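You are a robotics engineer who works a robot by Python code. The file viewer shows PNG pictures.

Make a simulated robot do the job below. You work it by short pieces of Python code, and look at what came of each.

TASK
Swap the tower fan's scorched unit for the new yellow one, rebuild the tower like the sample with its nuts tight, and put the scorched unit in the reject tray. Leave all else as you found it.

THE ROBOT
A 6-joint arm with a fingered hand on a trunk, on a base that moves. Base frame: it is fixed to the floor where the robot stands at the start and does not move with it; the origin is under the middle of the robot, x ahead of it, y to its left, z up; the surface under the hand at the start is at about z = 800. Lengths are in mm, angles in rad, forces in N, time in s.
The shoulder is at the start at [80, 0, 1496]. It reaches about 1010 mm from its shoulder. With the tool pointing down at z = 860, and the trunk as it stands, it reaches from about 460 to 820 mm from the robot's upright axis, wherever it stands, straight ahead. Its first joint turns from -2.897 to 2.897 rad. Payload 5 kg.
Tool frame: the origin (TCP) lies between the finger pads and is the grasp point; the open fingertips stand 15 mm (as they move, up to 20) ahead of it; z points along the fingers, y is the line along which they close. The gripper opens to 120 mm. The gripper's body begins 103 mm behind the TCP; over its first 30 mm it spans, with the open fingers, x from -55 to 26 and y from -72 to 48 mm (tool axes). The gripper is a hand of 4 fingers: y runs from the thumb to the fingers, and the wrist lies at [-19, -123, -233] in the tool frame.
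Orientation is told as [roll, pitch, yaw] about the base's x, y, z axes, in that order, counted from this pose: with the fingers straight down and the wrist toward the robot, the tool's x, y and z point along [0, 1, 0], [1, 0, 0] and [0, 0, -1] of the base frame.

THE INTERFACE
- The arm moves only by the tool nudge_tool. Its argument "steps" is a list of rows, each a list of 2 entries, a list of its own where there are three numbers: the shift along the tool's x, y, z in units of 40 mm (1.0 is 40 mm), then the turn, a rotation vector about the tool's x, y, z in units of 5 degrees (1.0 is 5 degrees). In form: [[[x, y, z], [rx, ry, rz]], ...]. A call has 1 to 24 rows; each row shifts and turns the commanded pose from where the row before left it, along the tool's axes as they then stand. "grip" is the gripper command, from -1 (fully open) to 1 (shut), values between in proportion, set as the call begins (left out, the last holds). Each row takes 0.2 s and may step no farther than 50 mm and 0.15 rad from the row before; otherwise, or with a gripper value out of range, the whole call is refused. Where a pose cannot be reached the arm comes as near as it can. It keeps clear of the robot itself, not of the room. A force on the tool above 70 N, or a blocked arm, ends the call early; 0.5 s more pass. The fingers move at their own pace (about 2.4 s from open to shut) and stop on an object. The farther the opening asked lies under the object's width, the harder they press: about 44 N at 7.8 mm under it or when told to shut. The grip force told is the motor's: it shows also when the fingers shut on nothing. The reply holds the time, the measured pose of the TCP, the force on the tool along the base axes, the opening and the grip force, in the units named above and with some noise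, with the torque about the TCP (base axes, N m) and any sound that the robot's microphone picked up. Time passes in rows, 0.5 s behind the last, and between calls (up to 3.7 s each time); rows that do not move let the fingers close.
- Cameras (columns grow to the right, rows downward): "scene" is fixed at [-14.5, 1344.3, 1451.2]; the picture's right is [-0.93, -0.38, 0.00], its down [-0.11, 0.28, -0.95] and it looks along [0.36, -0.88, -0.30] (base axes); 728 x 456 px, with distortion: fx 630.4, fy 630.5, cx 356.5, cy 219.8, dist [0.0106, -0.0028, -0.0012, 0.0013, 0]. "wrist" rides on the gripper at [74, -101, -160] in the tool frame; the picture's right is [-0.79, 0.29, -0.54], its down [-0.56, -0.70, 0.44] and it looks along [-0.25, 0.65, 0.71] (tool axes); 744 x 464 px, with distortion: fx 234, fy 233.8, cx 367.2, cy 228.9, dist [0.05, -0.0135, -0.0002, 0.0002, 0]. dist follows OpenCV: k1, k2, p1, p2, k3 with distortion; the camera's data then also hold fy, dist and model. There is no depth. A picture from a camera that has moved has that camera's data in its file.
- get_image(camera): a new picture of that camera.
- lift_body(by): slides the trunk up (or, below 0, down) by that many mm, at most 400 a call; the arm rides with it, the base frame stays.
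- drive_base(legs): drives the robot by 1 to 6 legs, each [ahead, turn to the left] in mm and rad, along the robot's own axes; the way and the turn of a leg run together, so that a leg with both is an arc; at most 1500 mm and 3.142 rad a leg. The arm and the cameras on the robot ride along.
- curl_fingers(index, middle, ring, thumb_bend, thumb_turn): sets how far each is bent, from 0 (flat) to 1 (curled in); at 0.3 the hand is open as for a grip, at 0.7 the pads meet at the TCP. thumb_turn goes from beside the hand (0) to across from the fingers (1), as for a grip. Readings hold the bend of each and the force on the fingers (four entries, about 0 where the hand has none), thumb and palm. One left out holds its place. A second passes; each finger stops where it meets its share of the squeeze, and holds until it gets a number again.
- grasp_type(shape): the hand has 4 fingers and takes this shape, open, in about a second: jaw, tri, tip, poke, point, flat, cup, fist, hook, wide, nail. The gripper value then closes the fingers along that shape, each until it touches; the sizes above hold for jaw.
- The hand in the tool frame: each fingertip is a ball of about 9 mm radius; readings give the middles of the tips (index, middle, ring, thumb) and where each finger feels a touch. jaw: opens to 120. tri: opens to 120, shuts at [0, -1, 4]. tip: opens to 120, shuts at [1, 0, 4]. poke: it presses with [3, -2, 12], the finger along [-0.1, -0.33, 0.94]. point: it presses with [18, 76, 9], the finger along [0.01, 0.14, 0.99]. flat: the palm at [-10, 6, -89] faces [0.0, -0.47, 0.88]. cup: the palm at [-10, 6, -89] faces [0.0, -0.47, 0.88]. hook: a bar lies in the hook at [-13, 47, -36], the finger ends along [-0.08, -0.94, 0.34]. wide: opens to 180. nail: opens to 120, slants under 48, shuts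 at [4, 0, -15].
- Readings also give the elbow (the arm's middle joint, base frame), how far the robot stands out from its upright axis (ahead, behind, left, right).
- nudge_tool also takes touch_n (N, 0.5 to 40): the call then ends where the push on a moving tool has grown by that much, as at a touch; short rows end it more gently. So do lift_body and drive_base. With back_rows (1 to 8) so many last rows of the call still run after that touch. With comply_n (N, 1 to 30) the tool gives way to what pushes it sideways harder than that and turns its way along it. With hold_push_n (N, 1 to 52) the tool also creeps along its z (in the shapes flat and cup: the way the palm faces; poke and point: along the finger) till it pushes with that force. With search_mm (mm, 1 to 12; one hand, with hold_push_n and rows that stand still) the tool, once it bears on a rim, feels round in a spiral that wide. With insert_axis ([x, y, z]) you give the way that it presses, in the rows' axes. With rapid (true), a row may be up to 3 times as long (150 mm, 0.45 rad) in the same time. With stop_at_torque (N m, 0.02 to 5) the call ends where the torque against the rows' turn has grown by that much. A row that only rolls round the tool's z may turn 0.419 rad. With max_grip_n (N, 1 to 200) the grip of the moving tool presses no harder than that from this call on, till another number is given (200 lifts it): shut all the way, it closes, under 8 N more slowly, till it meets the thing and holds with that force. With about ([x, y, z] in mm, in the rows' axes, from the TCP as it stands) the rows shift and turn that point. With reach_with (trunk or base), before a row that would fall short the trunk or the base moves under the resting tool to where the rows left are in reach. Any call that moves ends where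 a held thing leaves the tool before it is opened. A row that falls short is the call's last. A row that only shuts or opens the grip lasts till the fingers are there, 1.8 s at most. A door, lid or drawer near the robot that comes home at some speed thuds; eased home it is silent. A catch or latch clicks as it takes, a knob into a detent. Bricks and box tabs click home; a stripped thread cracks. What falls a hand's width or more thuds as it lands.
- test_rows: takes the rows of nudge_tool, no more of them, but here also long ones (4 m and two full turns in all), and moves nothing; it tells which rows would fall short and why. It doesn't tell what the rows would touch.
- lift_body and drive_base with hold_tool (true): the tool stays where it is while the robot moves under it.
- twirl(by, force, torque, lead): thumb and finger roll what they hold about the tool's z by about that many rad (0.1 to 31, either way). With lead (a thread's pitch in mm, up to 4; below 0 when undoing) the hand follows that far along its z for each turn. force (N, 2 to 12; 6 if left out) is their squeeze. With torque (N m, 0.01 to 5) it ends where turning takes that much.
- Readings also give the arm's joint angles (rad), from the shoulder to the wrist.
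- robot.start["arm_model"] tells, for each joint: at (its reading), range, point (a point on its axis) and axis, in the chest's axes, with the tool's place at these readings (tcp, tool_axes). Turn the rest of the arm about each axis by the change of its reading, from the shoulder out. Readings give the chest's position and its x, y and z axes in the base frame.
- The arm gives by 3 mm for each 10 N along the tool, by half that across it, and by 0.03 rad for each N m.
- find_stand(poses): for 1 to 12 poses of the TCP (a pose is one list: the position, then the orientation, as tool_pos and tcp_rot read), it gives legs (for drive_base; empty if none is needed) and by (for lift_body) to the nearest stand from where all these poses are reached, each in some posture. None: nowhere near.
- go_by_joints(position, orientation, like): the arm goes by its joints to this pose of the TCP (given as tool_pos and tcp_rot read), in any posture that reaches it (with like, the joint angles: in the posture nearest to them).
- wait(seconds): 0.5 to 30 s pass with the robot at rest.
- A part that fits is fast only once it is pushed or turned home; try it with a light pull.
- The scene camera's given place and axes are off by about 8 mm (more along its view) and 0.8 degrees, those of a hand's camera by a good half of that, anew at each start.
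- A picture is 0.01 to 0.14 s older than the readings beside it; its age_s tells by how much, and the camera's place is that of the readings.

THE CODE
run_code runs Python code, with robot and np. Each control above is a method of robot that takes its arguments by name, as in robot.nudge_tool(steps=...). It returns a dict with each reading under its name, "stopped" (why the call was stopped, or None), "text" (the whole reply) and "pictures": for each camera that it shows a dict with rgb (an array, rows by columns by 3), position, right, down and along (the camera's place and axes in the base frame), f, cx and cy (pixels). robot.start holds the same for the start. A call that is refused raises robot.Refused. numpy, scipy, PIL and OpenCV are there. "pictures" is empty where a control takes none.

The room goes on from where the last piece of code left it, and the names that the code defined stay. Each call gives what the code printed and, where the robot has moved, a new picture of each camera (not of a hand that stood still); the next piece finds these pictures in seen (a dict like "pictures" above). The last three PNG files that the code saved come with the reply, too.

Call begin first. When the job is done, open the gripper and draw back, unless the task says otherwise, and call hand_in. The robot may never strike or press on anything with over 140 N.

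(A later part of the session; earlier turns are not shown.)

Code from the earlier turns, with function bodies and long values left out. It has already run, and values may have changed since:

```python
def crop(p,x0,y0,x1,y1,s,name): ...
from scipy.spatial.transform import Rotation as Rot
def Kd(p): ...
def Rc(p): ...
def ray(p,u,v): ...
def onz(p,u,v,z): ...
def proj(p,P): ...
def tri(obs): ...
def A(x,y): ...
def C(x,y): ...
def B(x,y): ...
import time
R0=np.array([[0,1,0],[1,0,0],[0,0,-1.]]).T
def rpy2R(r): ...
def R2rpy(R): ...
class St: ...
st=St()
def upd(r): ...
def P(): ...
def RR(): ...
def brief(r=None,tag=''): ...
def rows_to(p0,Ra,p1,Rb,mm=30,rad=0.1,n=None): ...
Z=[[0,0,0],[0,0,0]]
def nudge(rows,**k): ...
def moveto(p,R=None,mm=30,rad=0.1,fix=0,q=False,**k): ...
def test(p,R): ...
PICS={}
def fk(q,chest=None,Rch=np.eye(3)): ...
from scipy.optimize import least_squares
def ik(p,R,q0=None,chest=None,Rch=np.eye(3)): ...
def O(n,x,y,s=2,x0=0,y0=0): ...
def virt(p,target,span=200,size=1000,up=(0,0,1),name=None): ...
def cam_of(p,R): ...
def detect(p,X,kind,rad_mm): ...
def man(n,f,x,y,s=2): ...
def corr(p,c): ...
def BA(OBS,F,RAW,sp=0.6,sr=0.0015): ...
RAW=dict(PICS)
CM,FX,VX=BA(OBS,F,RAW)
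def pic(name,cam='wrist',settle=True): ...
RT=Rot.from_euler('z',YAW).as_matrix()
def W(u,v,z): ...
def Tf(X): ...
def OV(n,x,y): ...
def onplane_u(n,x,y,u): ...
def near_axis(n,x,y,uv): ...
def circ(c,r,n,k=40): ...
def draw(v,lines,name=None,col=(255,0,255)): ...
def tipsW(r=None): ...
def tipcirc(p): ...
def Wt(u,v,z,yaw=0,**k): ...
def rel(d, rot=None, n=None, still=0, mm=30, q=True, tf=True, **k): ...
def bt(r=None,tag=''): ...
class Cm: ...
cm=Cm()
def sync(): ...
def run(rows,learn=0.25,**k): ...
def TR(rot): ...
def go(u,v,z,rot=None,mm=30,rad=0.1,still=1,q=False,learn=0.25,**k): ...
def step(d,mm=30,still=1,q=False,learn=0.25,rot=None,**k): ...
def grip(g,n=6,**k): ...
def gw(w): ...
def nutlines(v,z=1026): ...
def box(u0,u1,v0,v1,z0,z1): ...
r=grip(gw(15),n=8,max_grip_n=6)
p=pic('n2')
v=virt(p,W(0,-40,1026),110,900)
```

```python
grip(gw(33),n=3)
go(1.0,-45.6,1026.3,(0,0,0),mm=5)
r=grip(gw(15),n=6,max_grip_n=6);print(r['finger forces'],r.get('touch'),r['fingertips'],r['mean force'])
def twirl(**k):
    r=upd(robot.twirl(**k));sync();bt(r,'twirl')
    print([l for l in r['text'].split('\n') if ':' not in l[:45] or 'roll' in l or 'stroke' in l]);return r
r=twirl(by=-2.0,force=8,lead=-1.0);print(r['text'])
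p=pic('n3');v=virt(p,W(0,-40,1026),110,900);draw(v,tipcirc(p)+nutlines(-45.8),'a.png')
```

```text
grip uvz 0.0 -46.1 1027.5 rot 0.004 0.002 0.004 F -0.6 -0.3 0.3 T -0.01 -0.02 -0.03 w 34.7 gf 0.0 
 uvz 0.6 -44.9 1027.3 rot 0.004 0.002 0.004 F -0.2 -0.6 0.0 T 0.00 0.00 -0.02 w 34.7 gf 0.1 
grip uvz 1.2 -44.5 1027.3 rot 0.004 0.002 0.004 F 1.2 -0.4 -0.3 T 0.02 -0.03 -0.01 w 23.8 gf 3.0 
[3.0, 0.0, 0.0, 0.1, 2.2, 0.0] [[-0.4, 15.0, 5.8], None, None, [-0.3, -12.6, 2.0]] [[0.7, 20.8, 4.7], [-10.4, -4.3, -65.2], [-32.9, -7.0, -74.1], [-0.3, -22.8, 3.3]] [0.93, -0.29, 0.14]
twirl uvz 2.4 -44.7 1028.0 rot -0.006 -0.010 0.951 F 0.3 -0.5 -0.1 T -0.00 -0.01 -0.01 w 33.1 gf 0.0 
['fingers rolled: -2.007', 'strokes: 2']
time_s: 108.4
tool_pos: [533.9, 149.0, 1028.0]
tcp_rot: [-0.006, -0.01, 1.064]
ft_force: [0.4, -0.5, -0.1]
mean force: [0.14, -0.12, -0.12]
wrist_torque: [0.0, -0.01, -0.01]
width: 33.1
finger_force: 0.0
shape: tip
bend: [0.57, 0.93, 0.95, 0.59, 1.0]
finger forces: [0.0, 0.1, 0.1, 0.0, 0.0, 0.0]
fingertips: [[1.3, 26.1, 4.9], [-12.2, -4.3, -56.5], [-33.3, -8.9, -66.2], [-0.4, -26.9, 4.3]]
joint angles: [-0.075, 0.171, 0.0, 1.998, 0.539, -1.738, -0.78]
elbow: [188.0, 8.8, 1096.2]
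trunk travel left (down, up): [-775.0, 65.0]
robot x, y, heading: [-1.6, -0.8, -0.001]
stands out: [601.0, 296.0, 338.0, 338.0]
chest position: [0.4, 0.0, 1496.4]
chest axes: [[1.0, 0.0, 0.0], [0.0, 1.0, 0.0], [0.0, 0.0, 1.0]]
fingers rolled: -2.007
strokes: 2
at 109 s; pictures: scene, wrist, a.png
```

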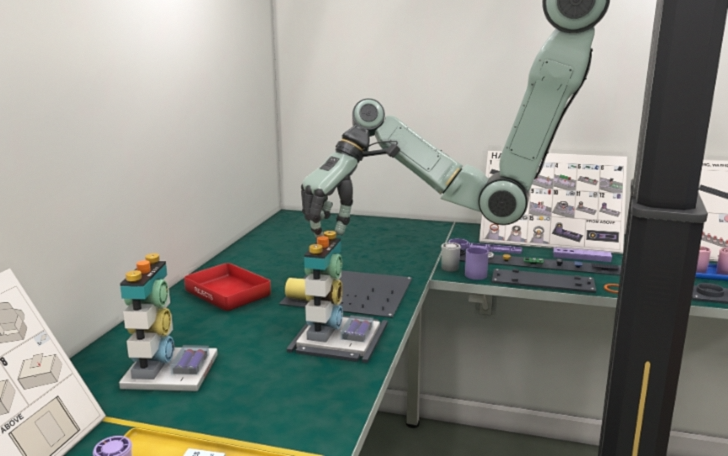

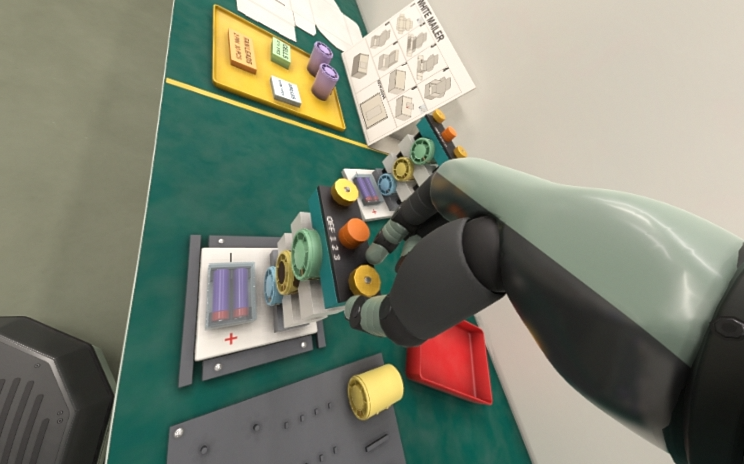

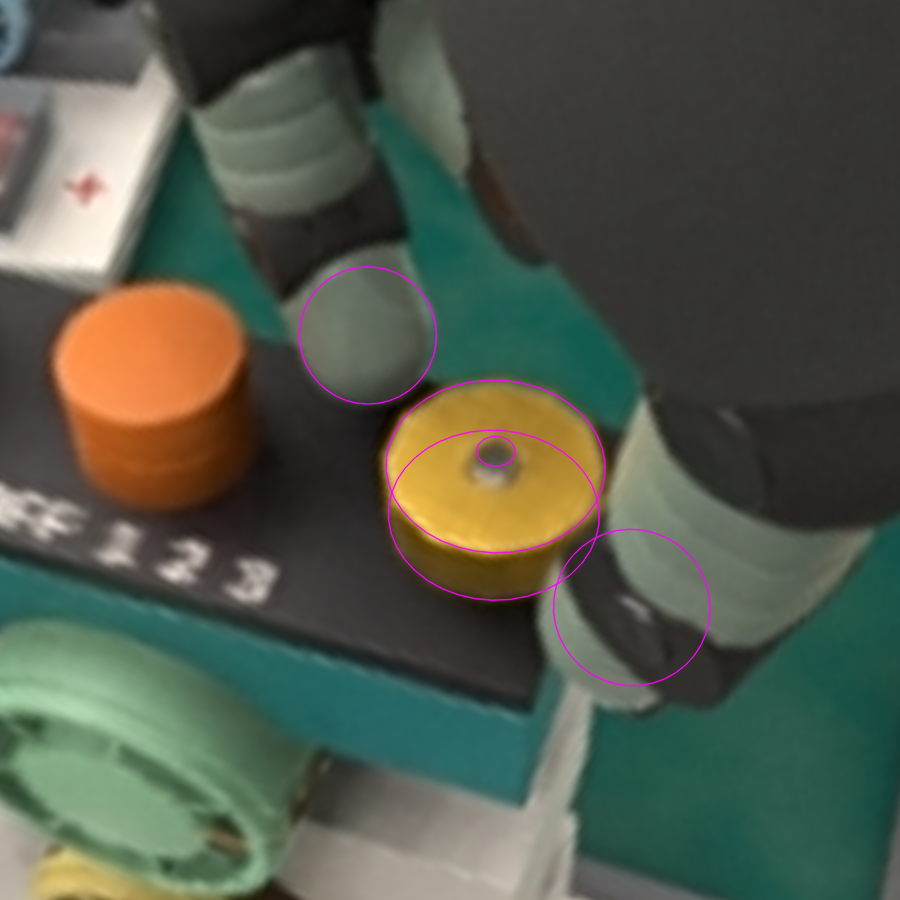

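```python
YOFF=1.0
def nutpose(v,z,yaw,u=0.): return (u+YOFF*np.cos(yaw),v+YOFF*np.sin(yaw),z,(0,0,yaw))
t0=time.time()
go(*nutpose(-45.8,1026.5,-0.6),rad=0.14)
r=grip(1,n=6,max_grip_n=12);print(r['finger forces'],r.get('touch'),r['fingertips'],r['mean force'])
for y in (-0.5,-0.35,-0.1,0.2,0.6):
    r=go(*nutpose(-45.8,1026.5,y),rad=0.08,learn=0,stop_at_torque=0.5);print('   ',r['finger forces'],r['fingertips'][0],r['fingertips'][3])
    if r['stopped']:break
print(time.time()-t0)
p=pic('n4');v=virt(p,W(0,-40,1026),110,900);draw(v,tipcirc(p)+nutlines(-45.8),'a.png')
```

```text
uvz -0.5 -45.8 1027.4 rot -0.001 -0.003 -0.603 F 0.5 -0.5 -0.2 T 0.00 0.04 0.00 w 33.1 gf 0.0 
grip uvz 1.0 -48.3 1028.1 rot -0.003 -0.003 -0.603 F 2.5 -2.0 -0.5 T -0.00 -0.01 -0.04 w 19.4 gf 12.2 
[11.9, 0.0, 0.0, 0.0, 10.1, 0.0] [[2.5, 12.7, 4.8], None, None, [-0.5, -12.5, 3.5]] [[1.5, 18.0, 4.7], [-11.3, -3.2, -69.3], [-33.5, -5.9, -77.3], [-0.1, -19.6, 2.9]] [1.04, -0.57, 0.1]
 uvz 1.2 -48.0 1028.1 rot 0.000 0.001 -0.500 F 0.6 -3.2 0.2 T -0.02 0.03 -0.07 w 19.7 gf 12.1 
    [11.7, 0.0, 0.1, 0.0, 10.2, 0.1] [0.7, 18.4, 5.4] [-0.1, -19.6, 2.9]
 uvz 1.4 -48.5 1028.1 rot -0.003 0.000 -0.355 F -0.0 -1.0 0.5 T -0.03 -0.02 -0.05 w 19.6 gf 11.5 
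    [11.4, 0.0, 0.0, 0.1, 10.9, 0.1] [2.4, 18.2, 5.3] [1.0, -20.8, 2.3]
 uvz 2.3 -47.2 1027.3 rot -0.002 0.002 -0.107 F 1.7 -2.2 0.3 T 0.04 -0.02 -0.04 w 19.7 gf 12.3 
    [12.0, 0.1, 0.1, 0.0, 10.7, 0.0] [1.1, 18.2, 4.6] [1.3, -20.4, 3.3]
 uvz 2.0 -46.1 1026.9 rot -0.002 -0.002 0.203 F 3.1 -2.3 0.9 T 0.01 -0.07 -0.04 w 19.7 gf 12.0 
    [12.3, 0.0, 0.0, 0.0, 10.0, 0.0] [1.0, 19.1, 4.8] [0.1, -20.7, 3.3]
 uvz 2.5 -45.3 1027.7 rot -0.001 0.004 0.596 F 0.9 -2.8 2.5 T -0.01 0.00 -0.08 w 20.0 gf 12.0 
    [11.0, 0.0, 0.0, 0.0, 12.2, 0.0] [0.3, 18.4, 4.4] [0.1, -20.7, 3.3]
20.256377696990967
at 120 s; pictures: scene, wrist, a.png
```

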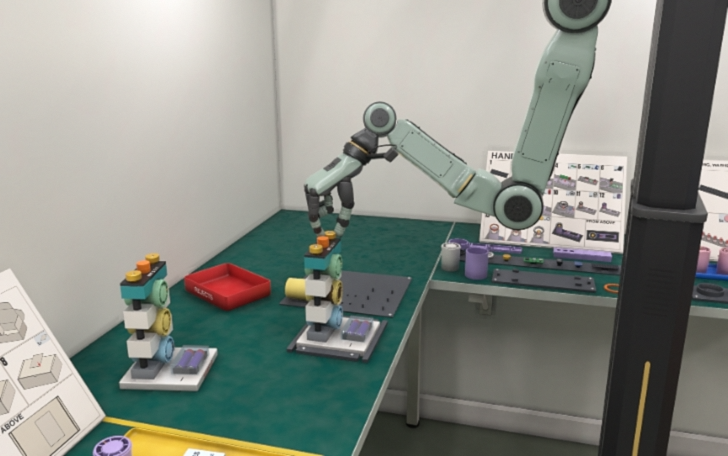

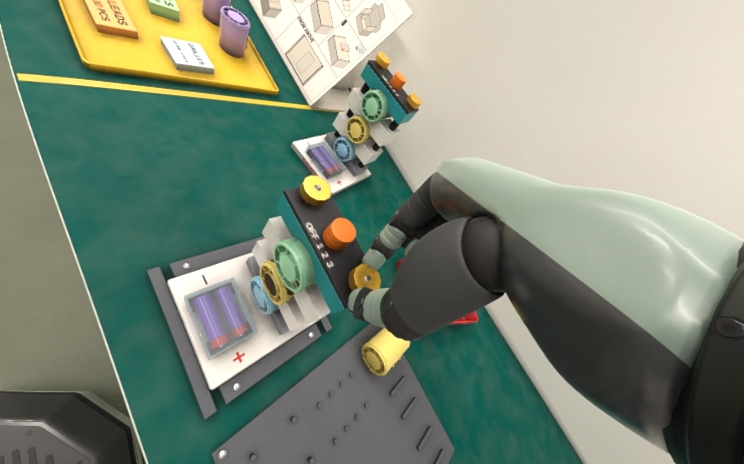

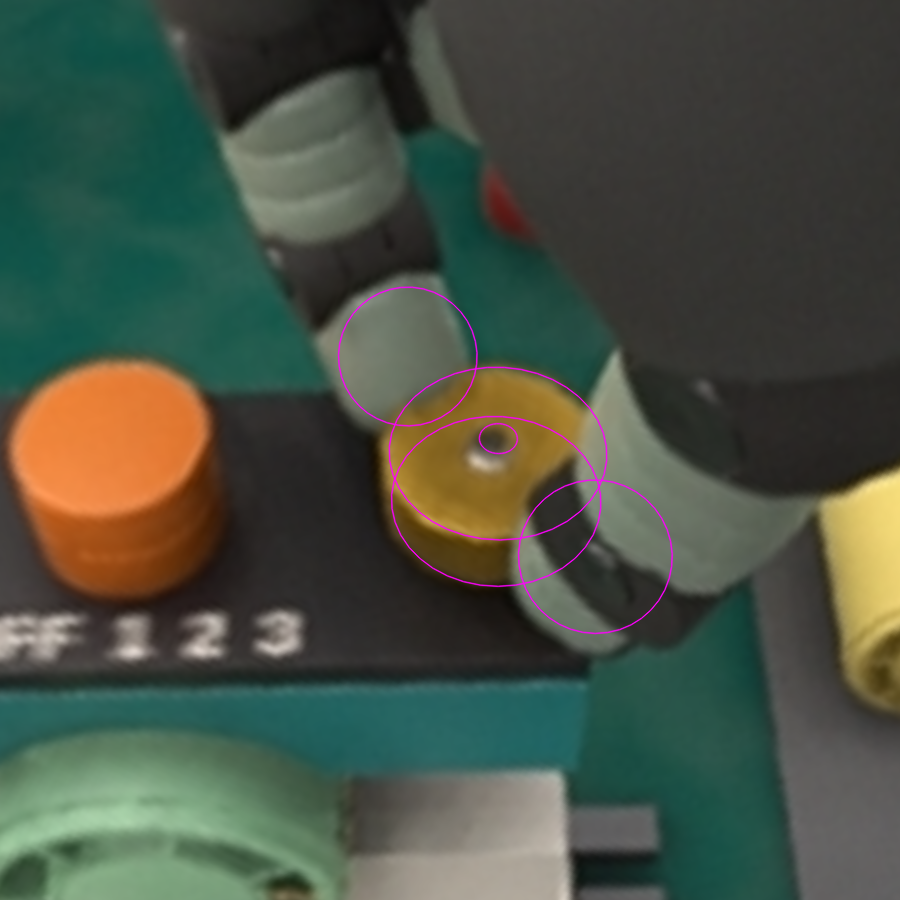

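```python
OFF=np.array([2.0,-0.8])
def nutpose(v,z,yaw,u=0.):
    c,s=np.cos(yaw),np.sin(yaw)
    return (u+OFF[0]*c-OFF[1]*s,v+OFF[0]*s+OFF[1]*c,z,(0,0,yaw))
run([Z]*3,grip=gw(33),learn=0.6);bt()
go(*nutpose(-45.8,1026.8,-0.8),rad=0.14,learn=0.5)
go(*nutpose(-45.8,1026.8,-0.8),rad=0.14)
t0=time.time()
r=twirl(by=-6.0,force=8,lead=-1.0);print(time.time()-t0,r['time_s'])
p=pic('n5');v=virt(p,W(0,-40,1026),110,900);draw(v,tipcirc(p)+nutlines(-45.8),'a.png')
```

```text
uvz -0.3 -44.3 1025.3 rot 0.002 0.003 0.596 F 0.3 -0.4 0.5 T 0.01 0.02 -0.01 w 31.5 gf 0.0 
 uvz 1.8 -49.0 1028.0 rot 0.000 -0.002 -0.796 F -0.2 0.9 -0.1 T 0.05 -0.03 0.00 w 31.4 gf 0.0 
 uvz 2.0 -48.9 1027.7 rot -0.001 -0.002 -0.796 F 0.7 0.5 0.3 T -0.01 -0.03 0.00 w 31.4 gf 0.0 
twirl uvz 0.2 -45.6 1028.0 rot -0.004 0.001 1.014 F 0.4 0.3 -0.3 T -0.00 -0.02 0.00 w 28.4 gf 0.0 
['fingers rolled: -6.004', 'strokes: 7']
143.16216945648193 187.6
at 188 s; pictures: scene, wrist, a.png
```

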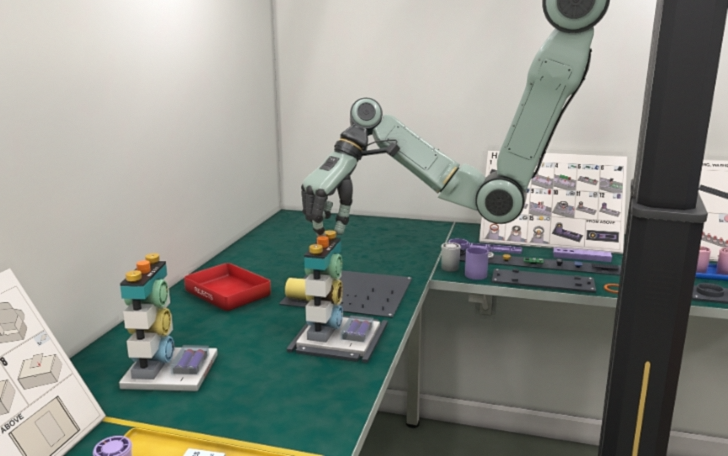

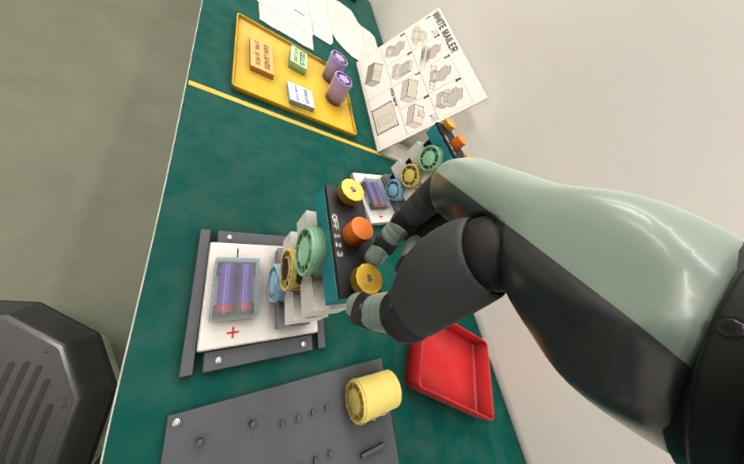

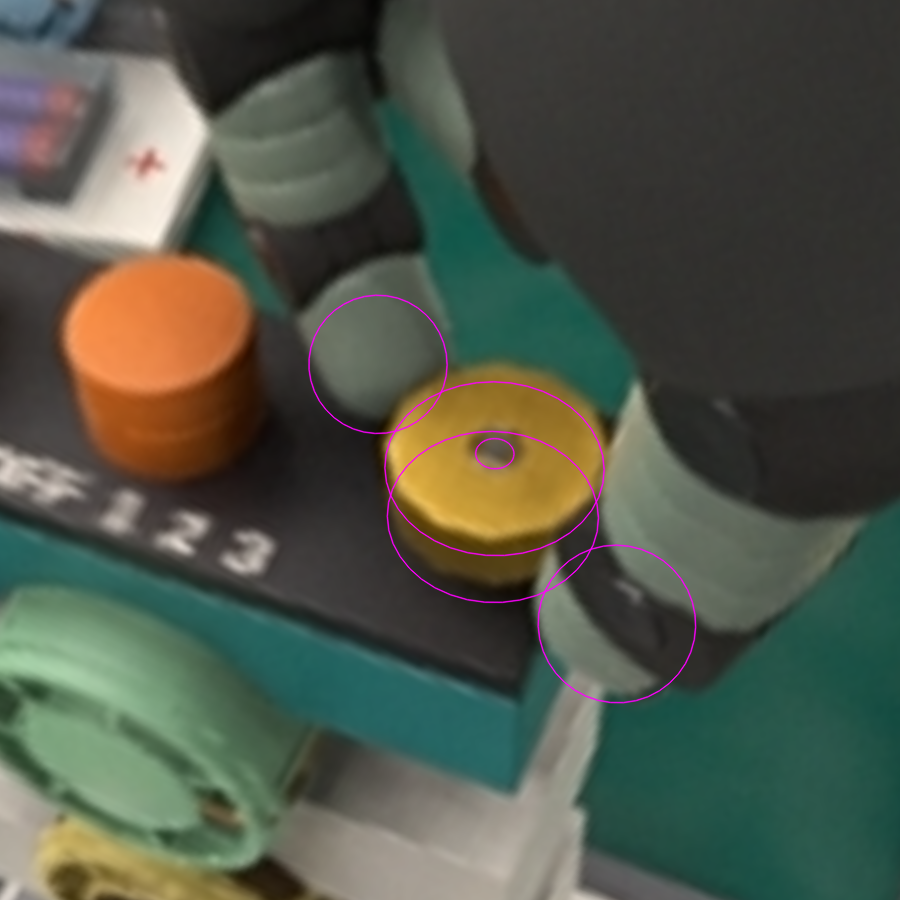

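```python
from scipy.ndimage import map_coordinates
def nut_z(p,v,z0,u=0.,span=6):
    im=p['rgb'].astype(float);Y=(im[...,0]+im[...,1])/2-im[...,2]-np.clip(im[...,1]-im[...,0],0,None)*2
    c=Tf(p['position'])[:2]-[u,v];a0=np.arctan2(c[1],c[0])
    best=[]
    th=a0+np.pi+np.linspace(-0.7,0.7,25)
    for z in np.arange(z0-span,z0+span,0.1):
        def S_(r):
            uv=proj(p,[W(u+r*np.cos(t),v+r*np.sin(t),z) for t in th]);return map_coordinates(Y,[uv[:,1],uv[:,0]],order=1)
        best.append((np.mean(S_(12.3)-S_(14.3)),z))
    return round(max(best)[1],1)
print([nut_z(PICS[n],-45.8,1027) for n in('n3','n4','n5')])
def mf(r=None): return RT.T@np.array((r or st.r).get('mean force',(r or st.r)['ft_force']))
PITCH=2.2
def undo_stroke(v,ztop,y0=-0.8,y1=0.8,f=8,pull=2.5):
    go(*nutpose(v,ztop+0.8,y0),rad=0.14,q=True,still=0)
    r=run([Z]*5,grip=1,max_grip_n=f,learn=0);F0=mf(r);w=r['width']
    dz=PITCH*(y1-y0)/2/np.pi
    r=go(*nutpose(v,ztop+0.8+dz,y1),rad=0.14,q=True,still=2,learn=0,stop_at_torque=0.4);F1=mf(r);T=r['wrist_torque'][2];s=r['stopped']
    r=step([0,0,pull],still=3,q=True,learn=0);F2=mf(r)
    print('ztop %.1f'%ztop,'w',w,'Fgrip',F0,'Fturn',F1,'Tz',T,'Fpull',F2,'pos',Tf(P()),s or '')
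    return ztop+dz,F2[2]
def release():
    r=run([Z]*3,grip=gw(34),learn=0.3)
zt=1029.3
for i in range(4):
    zt,fz=undo_stroke(-45.8,zt)
    if fz>-1.0: break
    step([0,0,-2.5],still=0,q=True,learn=0);release()
p=pic('n6');print(zt,nut_z(p,-45.8,zt));v=virt(p,W(0,-40,1026),110,900);draw(v,tipcirc(p)+nutlines(-45.8,zt),'a.png')
```

```text
[np.float64(1026.6), np.float64(1026.6), np.float64(1029.9)]
ztop 1029.3 w 20.9 Fgrip [-1.   0.2  0. ] Fturn [ 2.  -4.2  0.2] Tz -0.01 Fpull [ 1.4 -1.   4.6] pos [   2.8  -43.7 1038.7] 
1029.8602253996835 1027.6
at 198 s; pictures: scene, wrist, a.png
```

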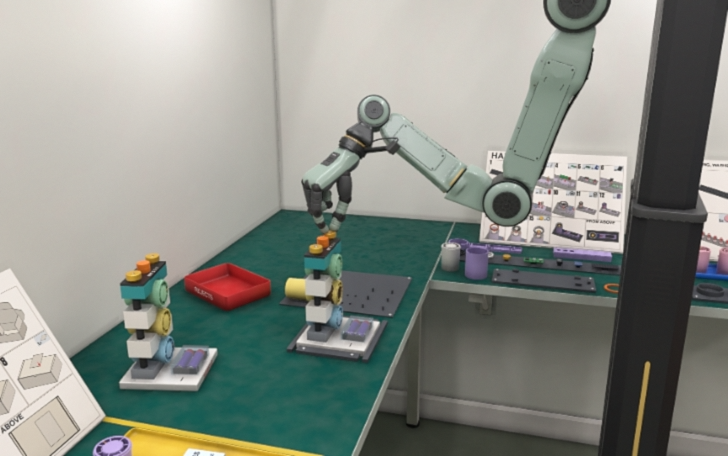

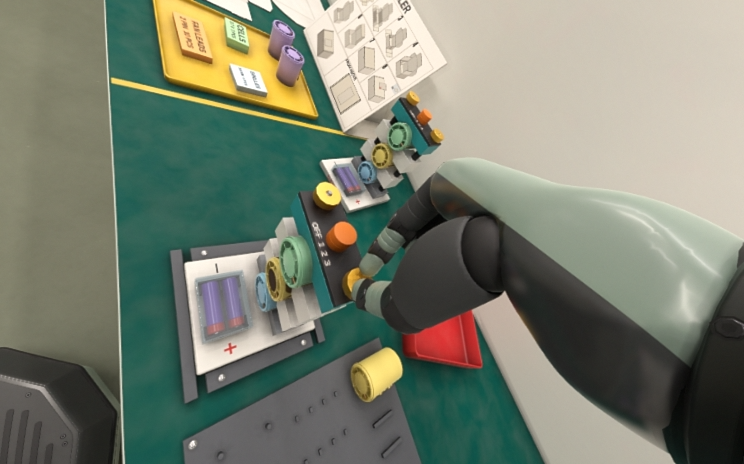

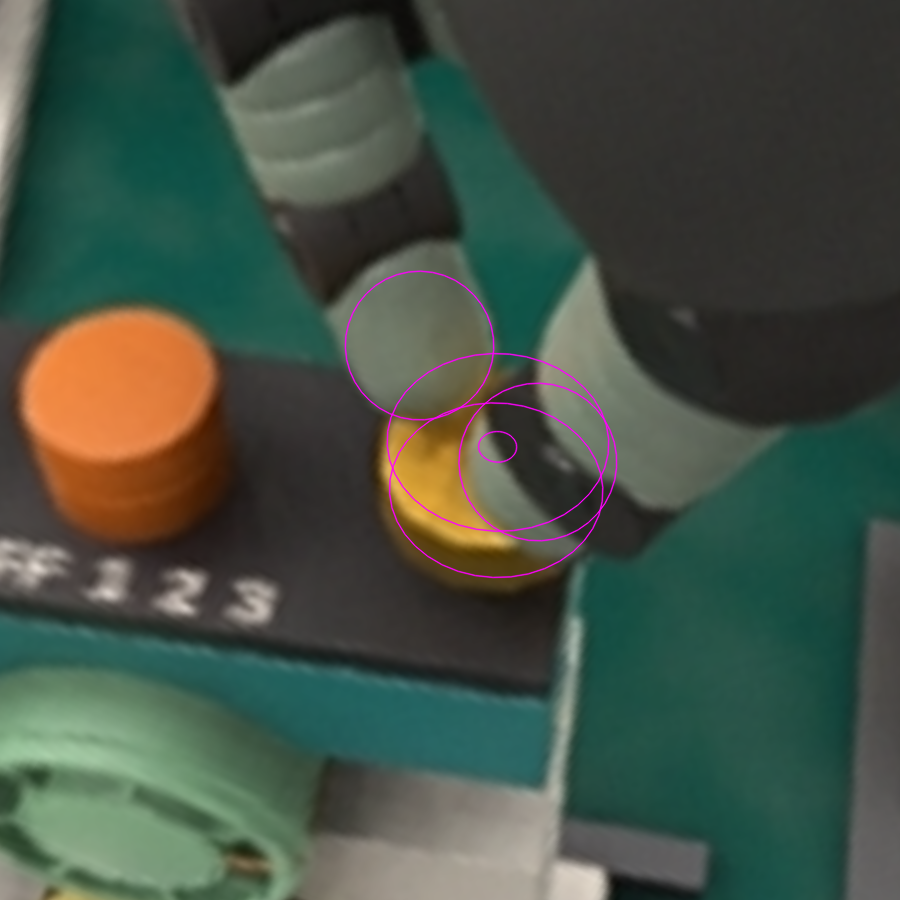

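```python
run([Z]*5,grip=gw(36),learn=0.3);bt()
OFF=np.array([1.2,-0.4]);NU=1.0
go(*nutpose(-46.1,1030,0,NU),rad=0.14)
p=pic('n6');zt=nut_z(p,-45.8,1030);print(zt);v=virt(p,W(0,-40,1026),110,900);draw(v,tipcirc(p)+nutlines(-45.8,zt),'a.png')
GZ=-1.5
def undo_stroke(v,ztop,y0=-0.8,y1=0.8,f=8,pull=1.8):
    go(*nutpose(v,ztop+GZ,y0,NU),rad=0.14,q=True,still=0)
    r=run([Z]*5,grip=gw(18),max_grip_n=f,learn=0);F0=mf(r);w=r['width'];P0=Tf(P());tc=r.get('touch')
    dz=PITCH*(y1-y0)/2/np.pi
    r=go(*nutpose(v,ztop+GZ+dz,y1,NU),rad=0.14,q=True,still=2,learn=0,stop_at_torque=0.4);F1=mf(r);T=r['wrist_torque'][2];s=r['stopped'];P1=Tf(P())
    F2=F1
    if pull: r=step([0,0,pull],still=3,q=True,learn=0);F2=mf(r)
    print('ztop %.1f'%ztop,'w',w,r['width'],'grip',P0,F0,'turn',P1,F1,'Tz',T,'pull',Tf(P())[2].round(1),F2,s or '')
    return ztop+dz,F2[2]
zt,fz=undo_stroke(-46.1,zt-0.3)
p=pic('n7');v=virt(p,W(0,-40,1026),110,900);draw(v,tipcirc(p)+nutlines(-45.8,zt),'b.png')
```

```text
cmd mismatch [0.9 1.2 5.5]
 uvz 2.9 -43.7 1038.7 rot -0.004 -0.007 0.803 F -1.0 -1.3 -0.3 T 0.01 -0.01 0.00 w 36.0 gf 0.0 
 uvz 2.5 -47.6 1029.3 rot -0.001 0.002 -0.004 F 0.1 -0.0 -0.8 T 0.01 0.02 0.04 w 36.0 gf 0.0 
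1035.9
ztop 1035.6 w 21.9 15.3 grip [  -0.1  -47.9 1033.5] [-0.4  0.3  1.1] turn [   2.9  -46.5 1037.4] [1.8 1.2 4.4] Tz 0.01 pull 1037.7 [0.1 0.9 4.4]
at 211 s; pictures: scene, wrist, a.png, b.png
```

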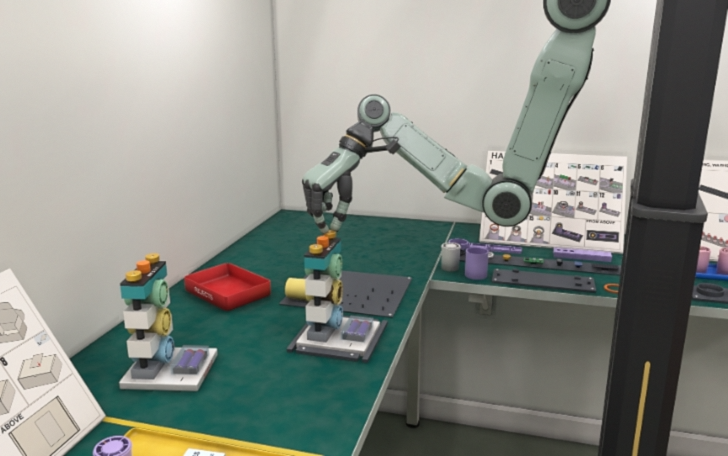

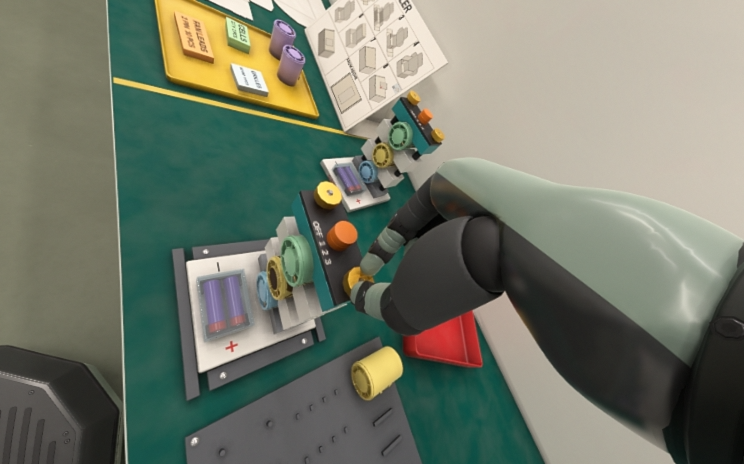

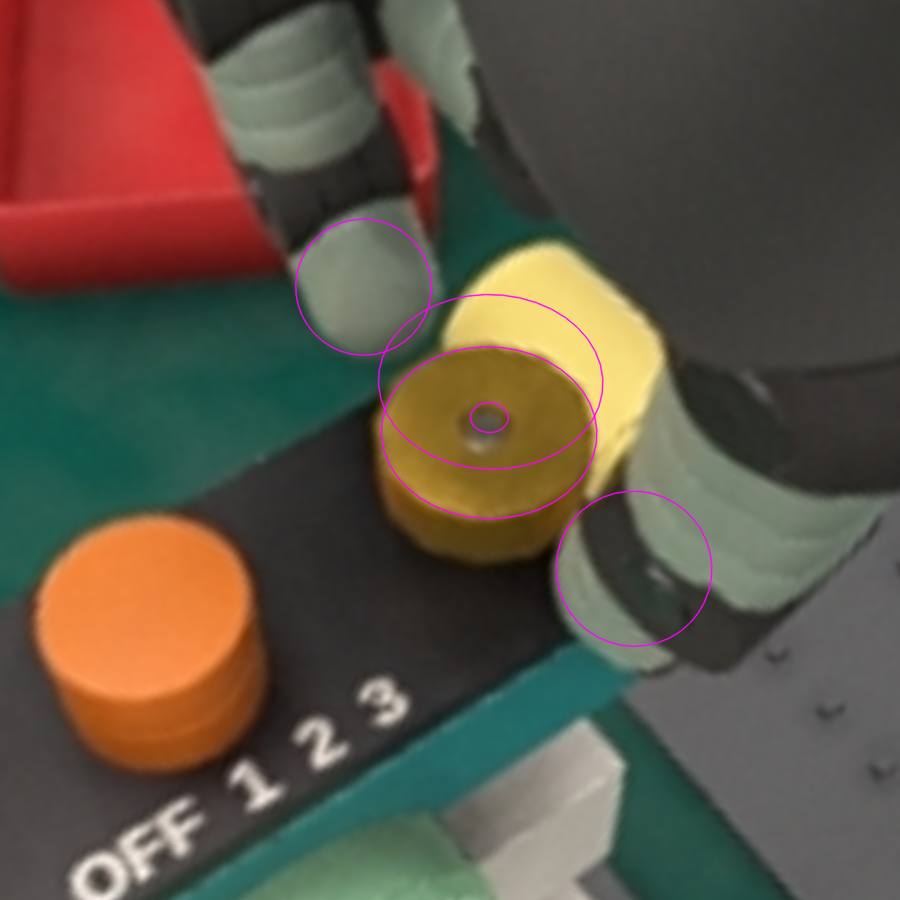

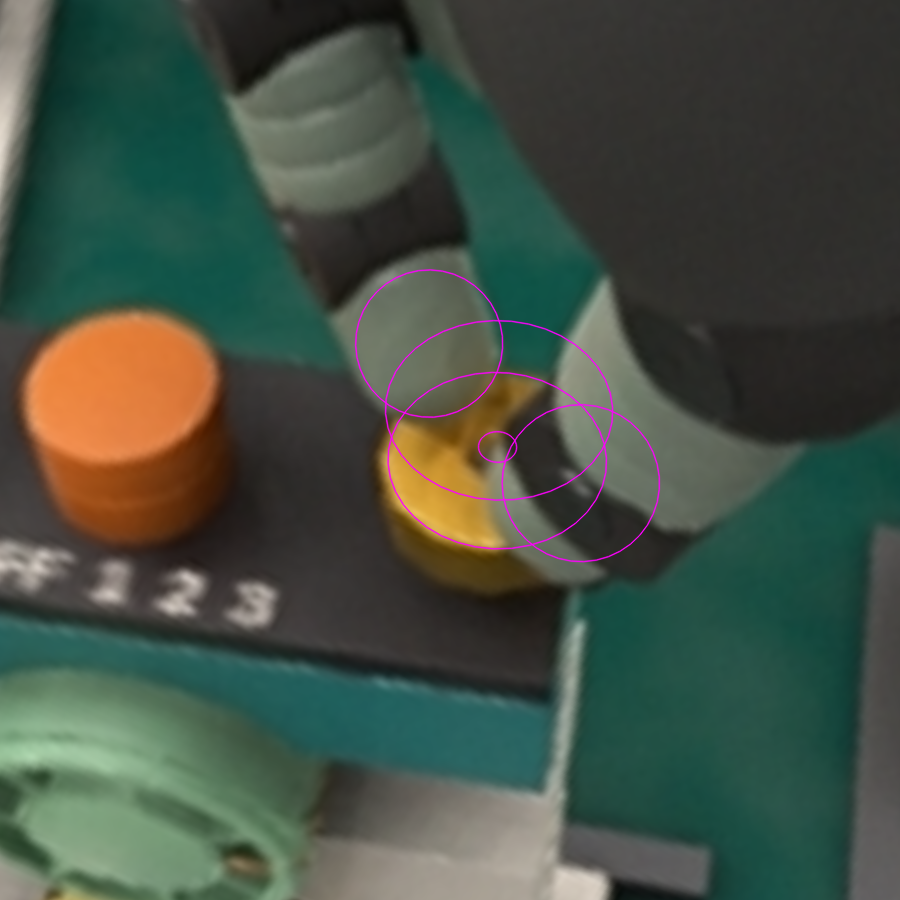

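```python
run([Z]*5,grip=gw(36),learn=0.3)
step([0,0,35],q=True)
go(0,-46,1075,(0,0,0),rad=0.14)
def gob(p,rpy,**k):
    r=run(rows_to(cm.p,cm.R,np.array(p,float),rpy2R(rpy),30,0.12)+[Z],**k);return r
gob([540,30,1075],[0,-0.3,0.3])
gob([545,45,960],[0,-0.6,0.45])
p=pic('s1');v=virt(p,W(0,0,1015),170,1100);draw(v,nutlines(-45.8)+nutlines(45.8)+box(-21.3,21.3,-57.5,57.5,981,1010.3),'a.png')
virt(p,W(0,-45.8,1020),60,800,name='b.png');
```

```text
uvz -0.3 -45.7 1074.3 rot 0.006 0.005 0.002 F -0.2 0.3 -0.1 T -0.01 -0.03 0.00 w 36.8 gf 0.1
at 218 s; pictures: scene, wrist, a.png, b.png
```

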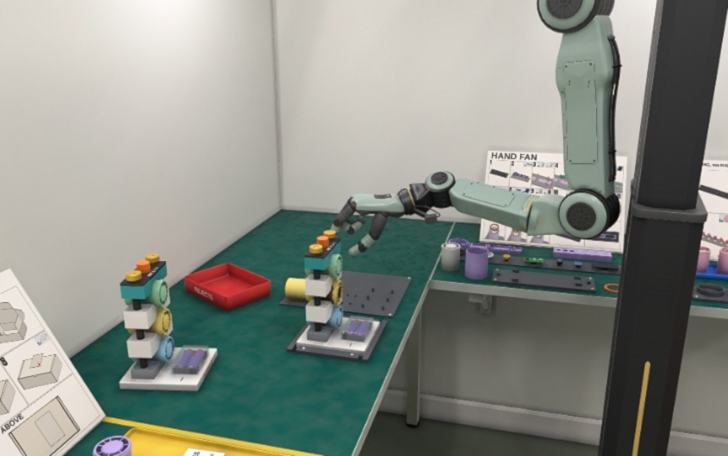

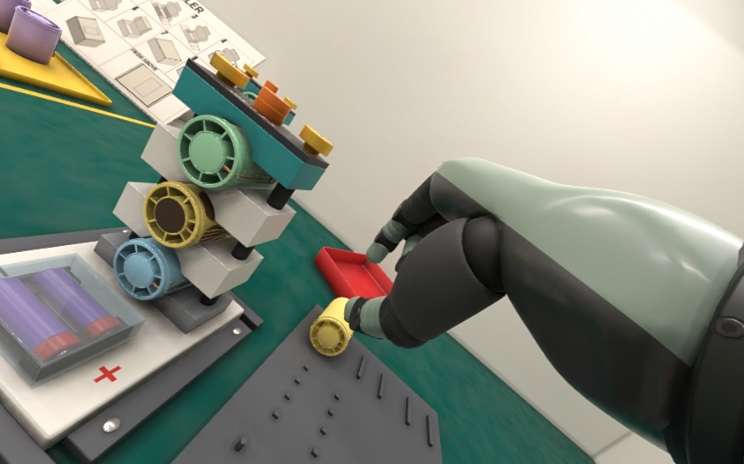

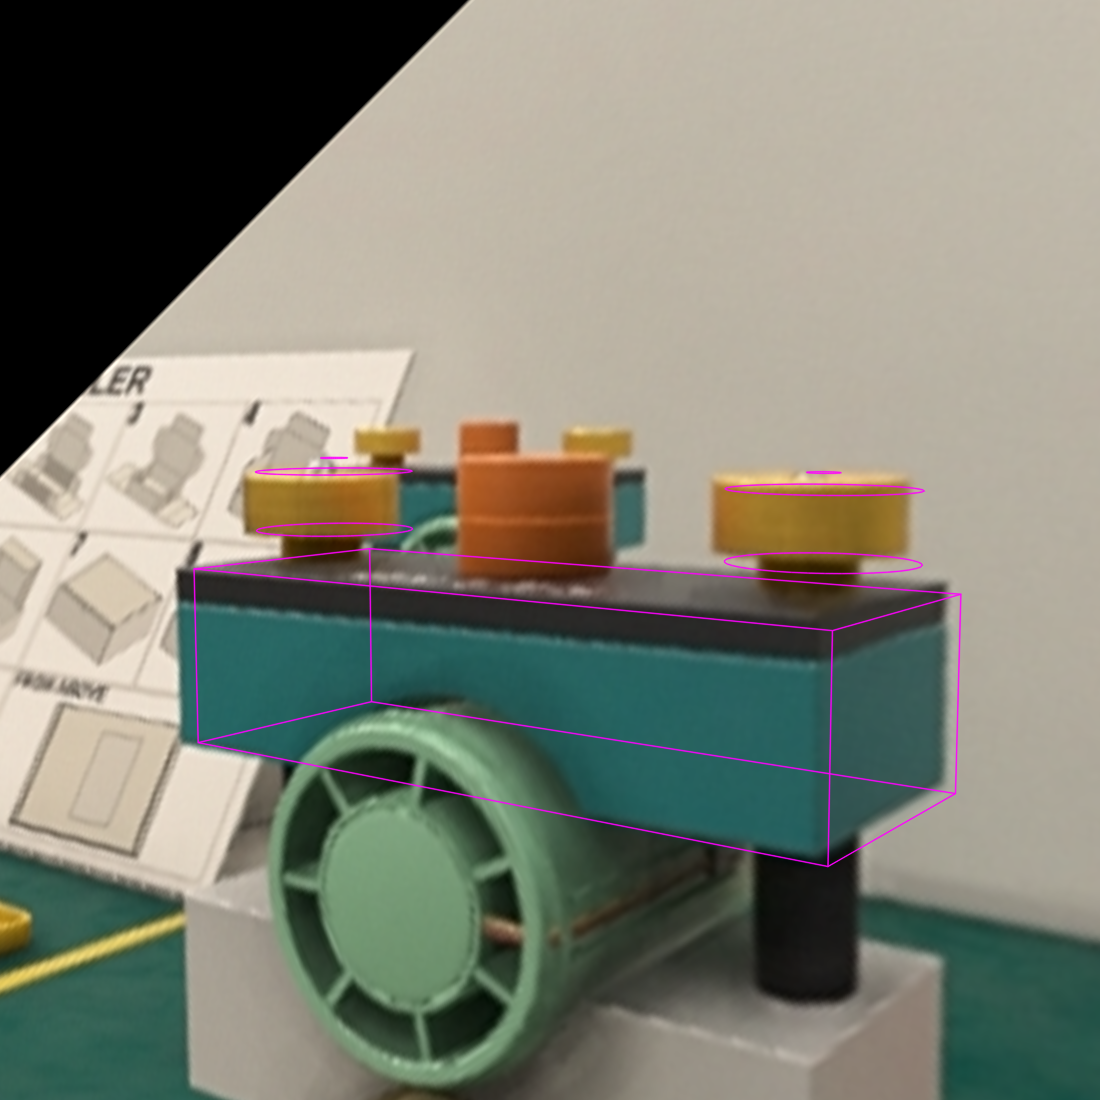

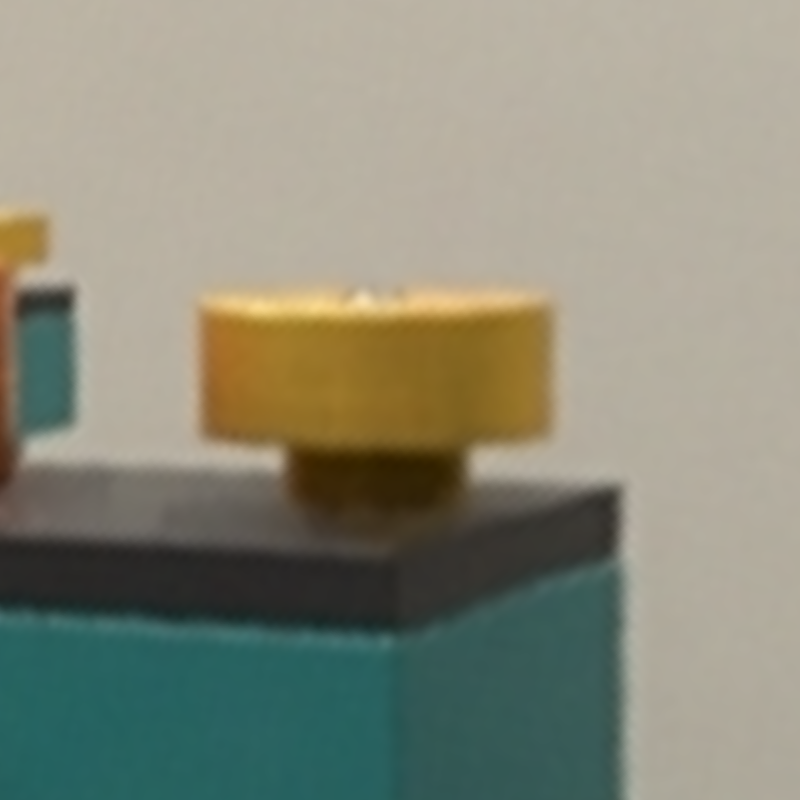

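```python
def marks(n):
    p=PICS[n]
    for f,X in FX.items():
        if f.startswith('st'): continue
        uv=detect(p,X,'red' if 'cross' in f else 'w',9 if 'cross' in f else 7)
        if uv is not None: print(n,f,'px',uv-proj(p,X)[0],'mm',(RT.T@(onz(p,*uv,X[2])-X))[:2])
for n in ['n1','n3','n5','n6','s1']: marks(n)
def tower_lines(du=0,dv=0):
    L=[]
    for z0,z1 in[(863,897),(921,955),(981,1010.3)]: L+=box(-21.3+du,21.3+du,-57.7+dv,57.3+dv,z0,z1)
    return L
v=virt('s1',W(0,0,920),280,1100);draw(v,tower_lines()+[circ(FX[k],3,(0,0,1)) for k in('cross','fRB','fRF')],'a.png')
v=virt('v8',W(0,0,920),280,1100);draw(v,tower_lines()+[circ(FX[k],3,(0,0,1)) for k in('cross','fRB','fRF')],'b.png');
```

```text
n1 cross px [ 0.  -0.4] mm [0.4 0.2]
n1 fLB px [ 0.1 -0.1] mm [ 0.2 -0.1]
n1 fLF px [ 0.3 -0.2] mm [ 0.3 -0.1]
n1 fRF px [-0.2 -0.2] mm [0.1 0.4]
n1 psL px [ 0.1 -0.6] mm [0.6 0.1]
n1 scross px [-0.5  0. ] mm [-0.7  0.5]
n3 cross px [ 0.2 -0.4] mm [0.2 0.4]
n3 fLF px [ 0.1 -0.3] mm [0.1 0.4]
n3 fRB px [-0.1 -0.5] mm [-0.1  0.7]
n3 fRF px [-0.1 -0.4] mm [-0.1  0.4]
n3 psL px [ 0.4 -0.8] mm [0.3 0.5]
n3 scross px [-0.1 -0.1] mm [-0.3  0.4]
n5 cross px [ 2.  -0.4] mm [2.1 0.2]
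n5 fLF px [1.6 0.4] mm [ 2.1 -0.4]
n5 fRB px [ 1.5 -0.3] mm [2.2 0. ]
n5 fRF px [ 2.1 -0.2] mm [ 2.1 -0.2]
n5 psL px [ 2.9 -0.7] mm [ 2.4 -0.2]
n5 scross px [0.5 0.3] mm [ 1.5 -0.5]
n6 cross px [-1.1  0.3] mm [-0.7  1.1]
n6 fLB px [-0.6 -0. ] mm [-0.4  0.6]
n6 fLF px [-1.1  0.2] mm [-0.5  0.6]
n6 fRF px [-0.8  0.7] mm [-0.9  0.6]
n6 psL px [-0.7  0.7] mm [-0.8  0.6]
n6 scross px [-0.4 -0.1] mm [-0.4  0.6]
s1 cross px [-4.3  0.4] mm [-1.6  1.3]
s1 fLB px [-3.1 -1.4] mm [-1.2  2.7]
s1 fRB px [-1.7  0.1] mm [-1.4  1. ]
s1 fRF px [-4.5  1.8] mm [-1.9  0.8]
at 218 s; pictures: a.png, b.png
```

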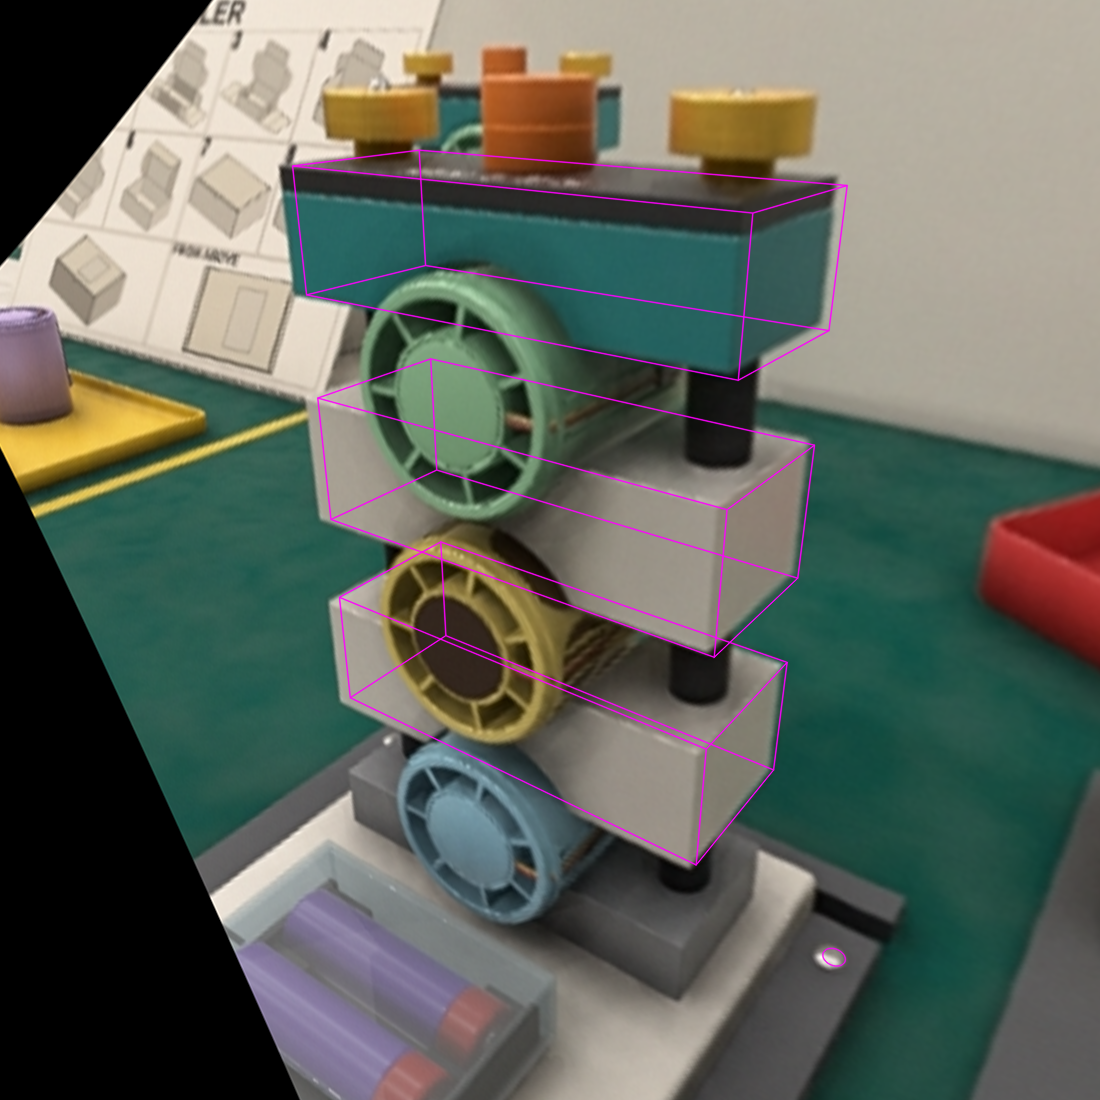

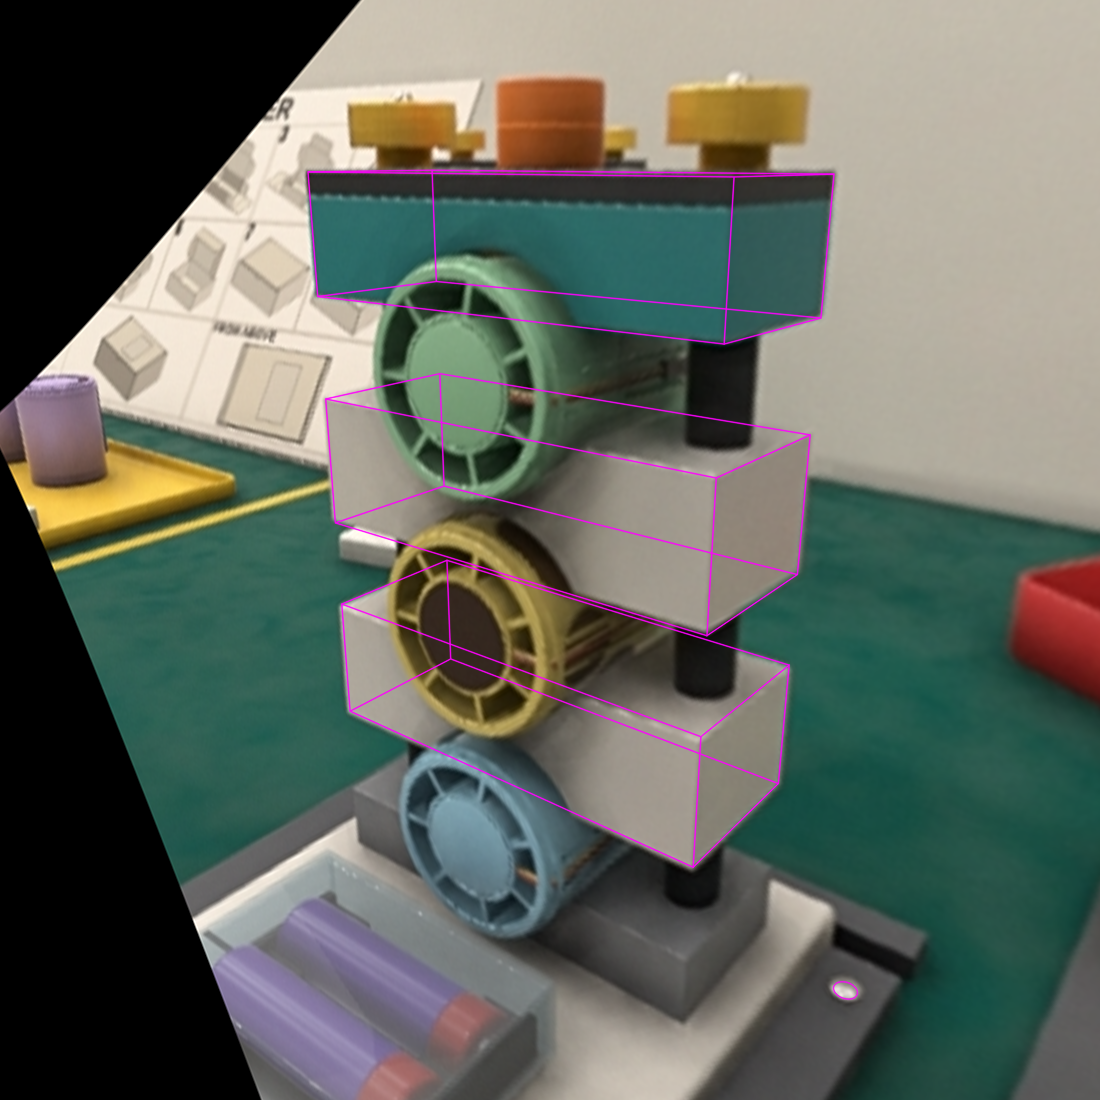

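```python
for n in ['t1','n1','n2','n3','n4','n5','n6','n7','s1']:
    p=RAW[n];R=rpy2R(p['tool'][1]);print(n,R.T@(p['position']-np.array(p['tool'][0])),np.round(R.T@p['along']*1000))
gob([540,30,1075],[0,-0.3,0.3]);go(0,-46,1075,(0,0,0))
STAT=['fLB','fLF','fRB','fRF','psL','psR','cross','scross']
def loc(p,show=False):
    obs=[]
    for f in STAT:
        uv=detect(p,FX[f],'red' if 'cross' in f else 'w',9 if 'cross' in f else 7)
        if uv is not None and np.linalg.norm(uv-proj(p,FX[f])[0])<6: obs.append((FX[f],uv))
    def mk(x):
        q=dict(p);q['position']=p['position']+x[:3];Rr=Rot.from_rotvec(x[3:]*1e-3).as_matrix()
        for k in('right','down','along'): q[k]=Rr@p[k]
        return q
    def res(x):
        q=mk(x);return np.r_[np.concatenate([(proj(q,X)[0]-uv)/0.25 for X,uv in obs]) if obs else [],x[:3]/1.0,x[3:]/1.0]
    s=least_squares(res,np.zeros(6),loss='soft_l1')
    if show: print('   loc n',len(obs),'d',RT.T@s.x[:3],'r',s.x[3:])
    return mk(s.x),RT.T@s.x[:3]
for i in range(6):
    r=run([Z]*2,learn=0) if i<3 else step([0,0,0.3],q=True,learn=0)
    a=Tf(P())-Tf(cm.p)
    p=pic('x');q,d=loc(p)
    R=RR();print(i,'read-cmd',a,'after wait',Tf(P())-Tf(cm.p),'cam given-cmd',RT.T@(RAW['x']['position']-cm.p-cm.R@np.array([74,-101.5,-160.5])),'true-given',d,'chest',st.r['chest position'])
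```

```text
t1 [  74.2 -102.7 -161.1] [-250.  654.  714.]
n1 [  72.3 -102.  -160.4] [-250.  653.  715.]
n2 [  73.8 -104.1 -161.3] [-251.  652.  715.]
n3 [  75.3 -102.4 -161.1] [-251.  652.  716.]
n4 [  75.  -102.2 -159.8] [-253.  652.  715.]
n5 [  73.8 -101.2 -161.2] [-254.  653.  714.]
n6 [  74.3 -103.7 -160.8] [-252.  654.  714.]
n7 [  76.1 -102.8 -161.1] [-253.  652.  714.]
s1 [  73.9 -103.1 -162. ] [-252.  652.  715.]
 uvz 1.1 -44.1 1074.7 rot -0.006 0.003 0.002 F 0.5 0.2 -0.5 T 0.00 0.00 -0.02 w 37.0 gf 0.1 
0 read-cmd [ 0.7  1.2 -0.1] after wait [ 0.9  1.4 -0.4] cam given-cmd [0.5 0.3 0.1] true-given [-0.3  0.4  0.1] chest [-0.1, 0.2, 1495.4]
1 read-cmd [ 1.   1.5 -0.3] after wait [ 1.   1.6 -0.3] cam given-cmd [0.6 0.4 0.1] true-given [-0.4  0.4  0.1] chest [-0.1, 0.3, 1495.4]
2 read-cmd [ 1.   1.6 -0.4] after wait [ 1.   1.6 -0.4] cam given-cmd [0.6 0.4 0.1] true-given [-0.3  0.4 -0. ] chest [0.0, 0.4, 1495.4]
3 read-cmd [ 1.4  1.3 -0.5] after wait [ 1.4  1.3 -0.6] cam given-cmd [-1.   1.2 -1.3] true-given [ 0.7 -0.2  1.2] chest [-0.1, 0.3, 1495.4]
4 read-cmd [-0.2 -0.2  0.3] after wait [-0.2 -0.1  0.1] cam given-cmd [-1.7 -0.3  0. ] true-given [ 0.5 -0.7  0.5] chest [-0.1, 0.3, 1495.4]
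5 read-cmd [-0.  -0.9  1.3] after wait [-0.  -0.9  1.3] cam given-cmd [-1.2  0.3  0.6] true-given [-0.9 -0.8  0.4] chest [0.0, 0.4, 1495.4]
at 227 s; pictures: scene, wrist
```

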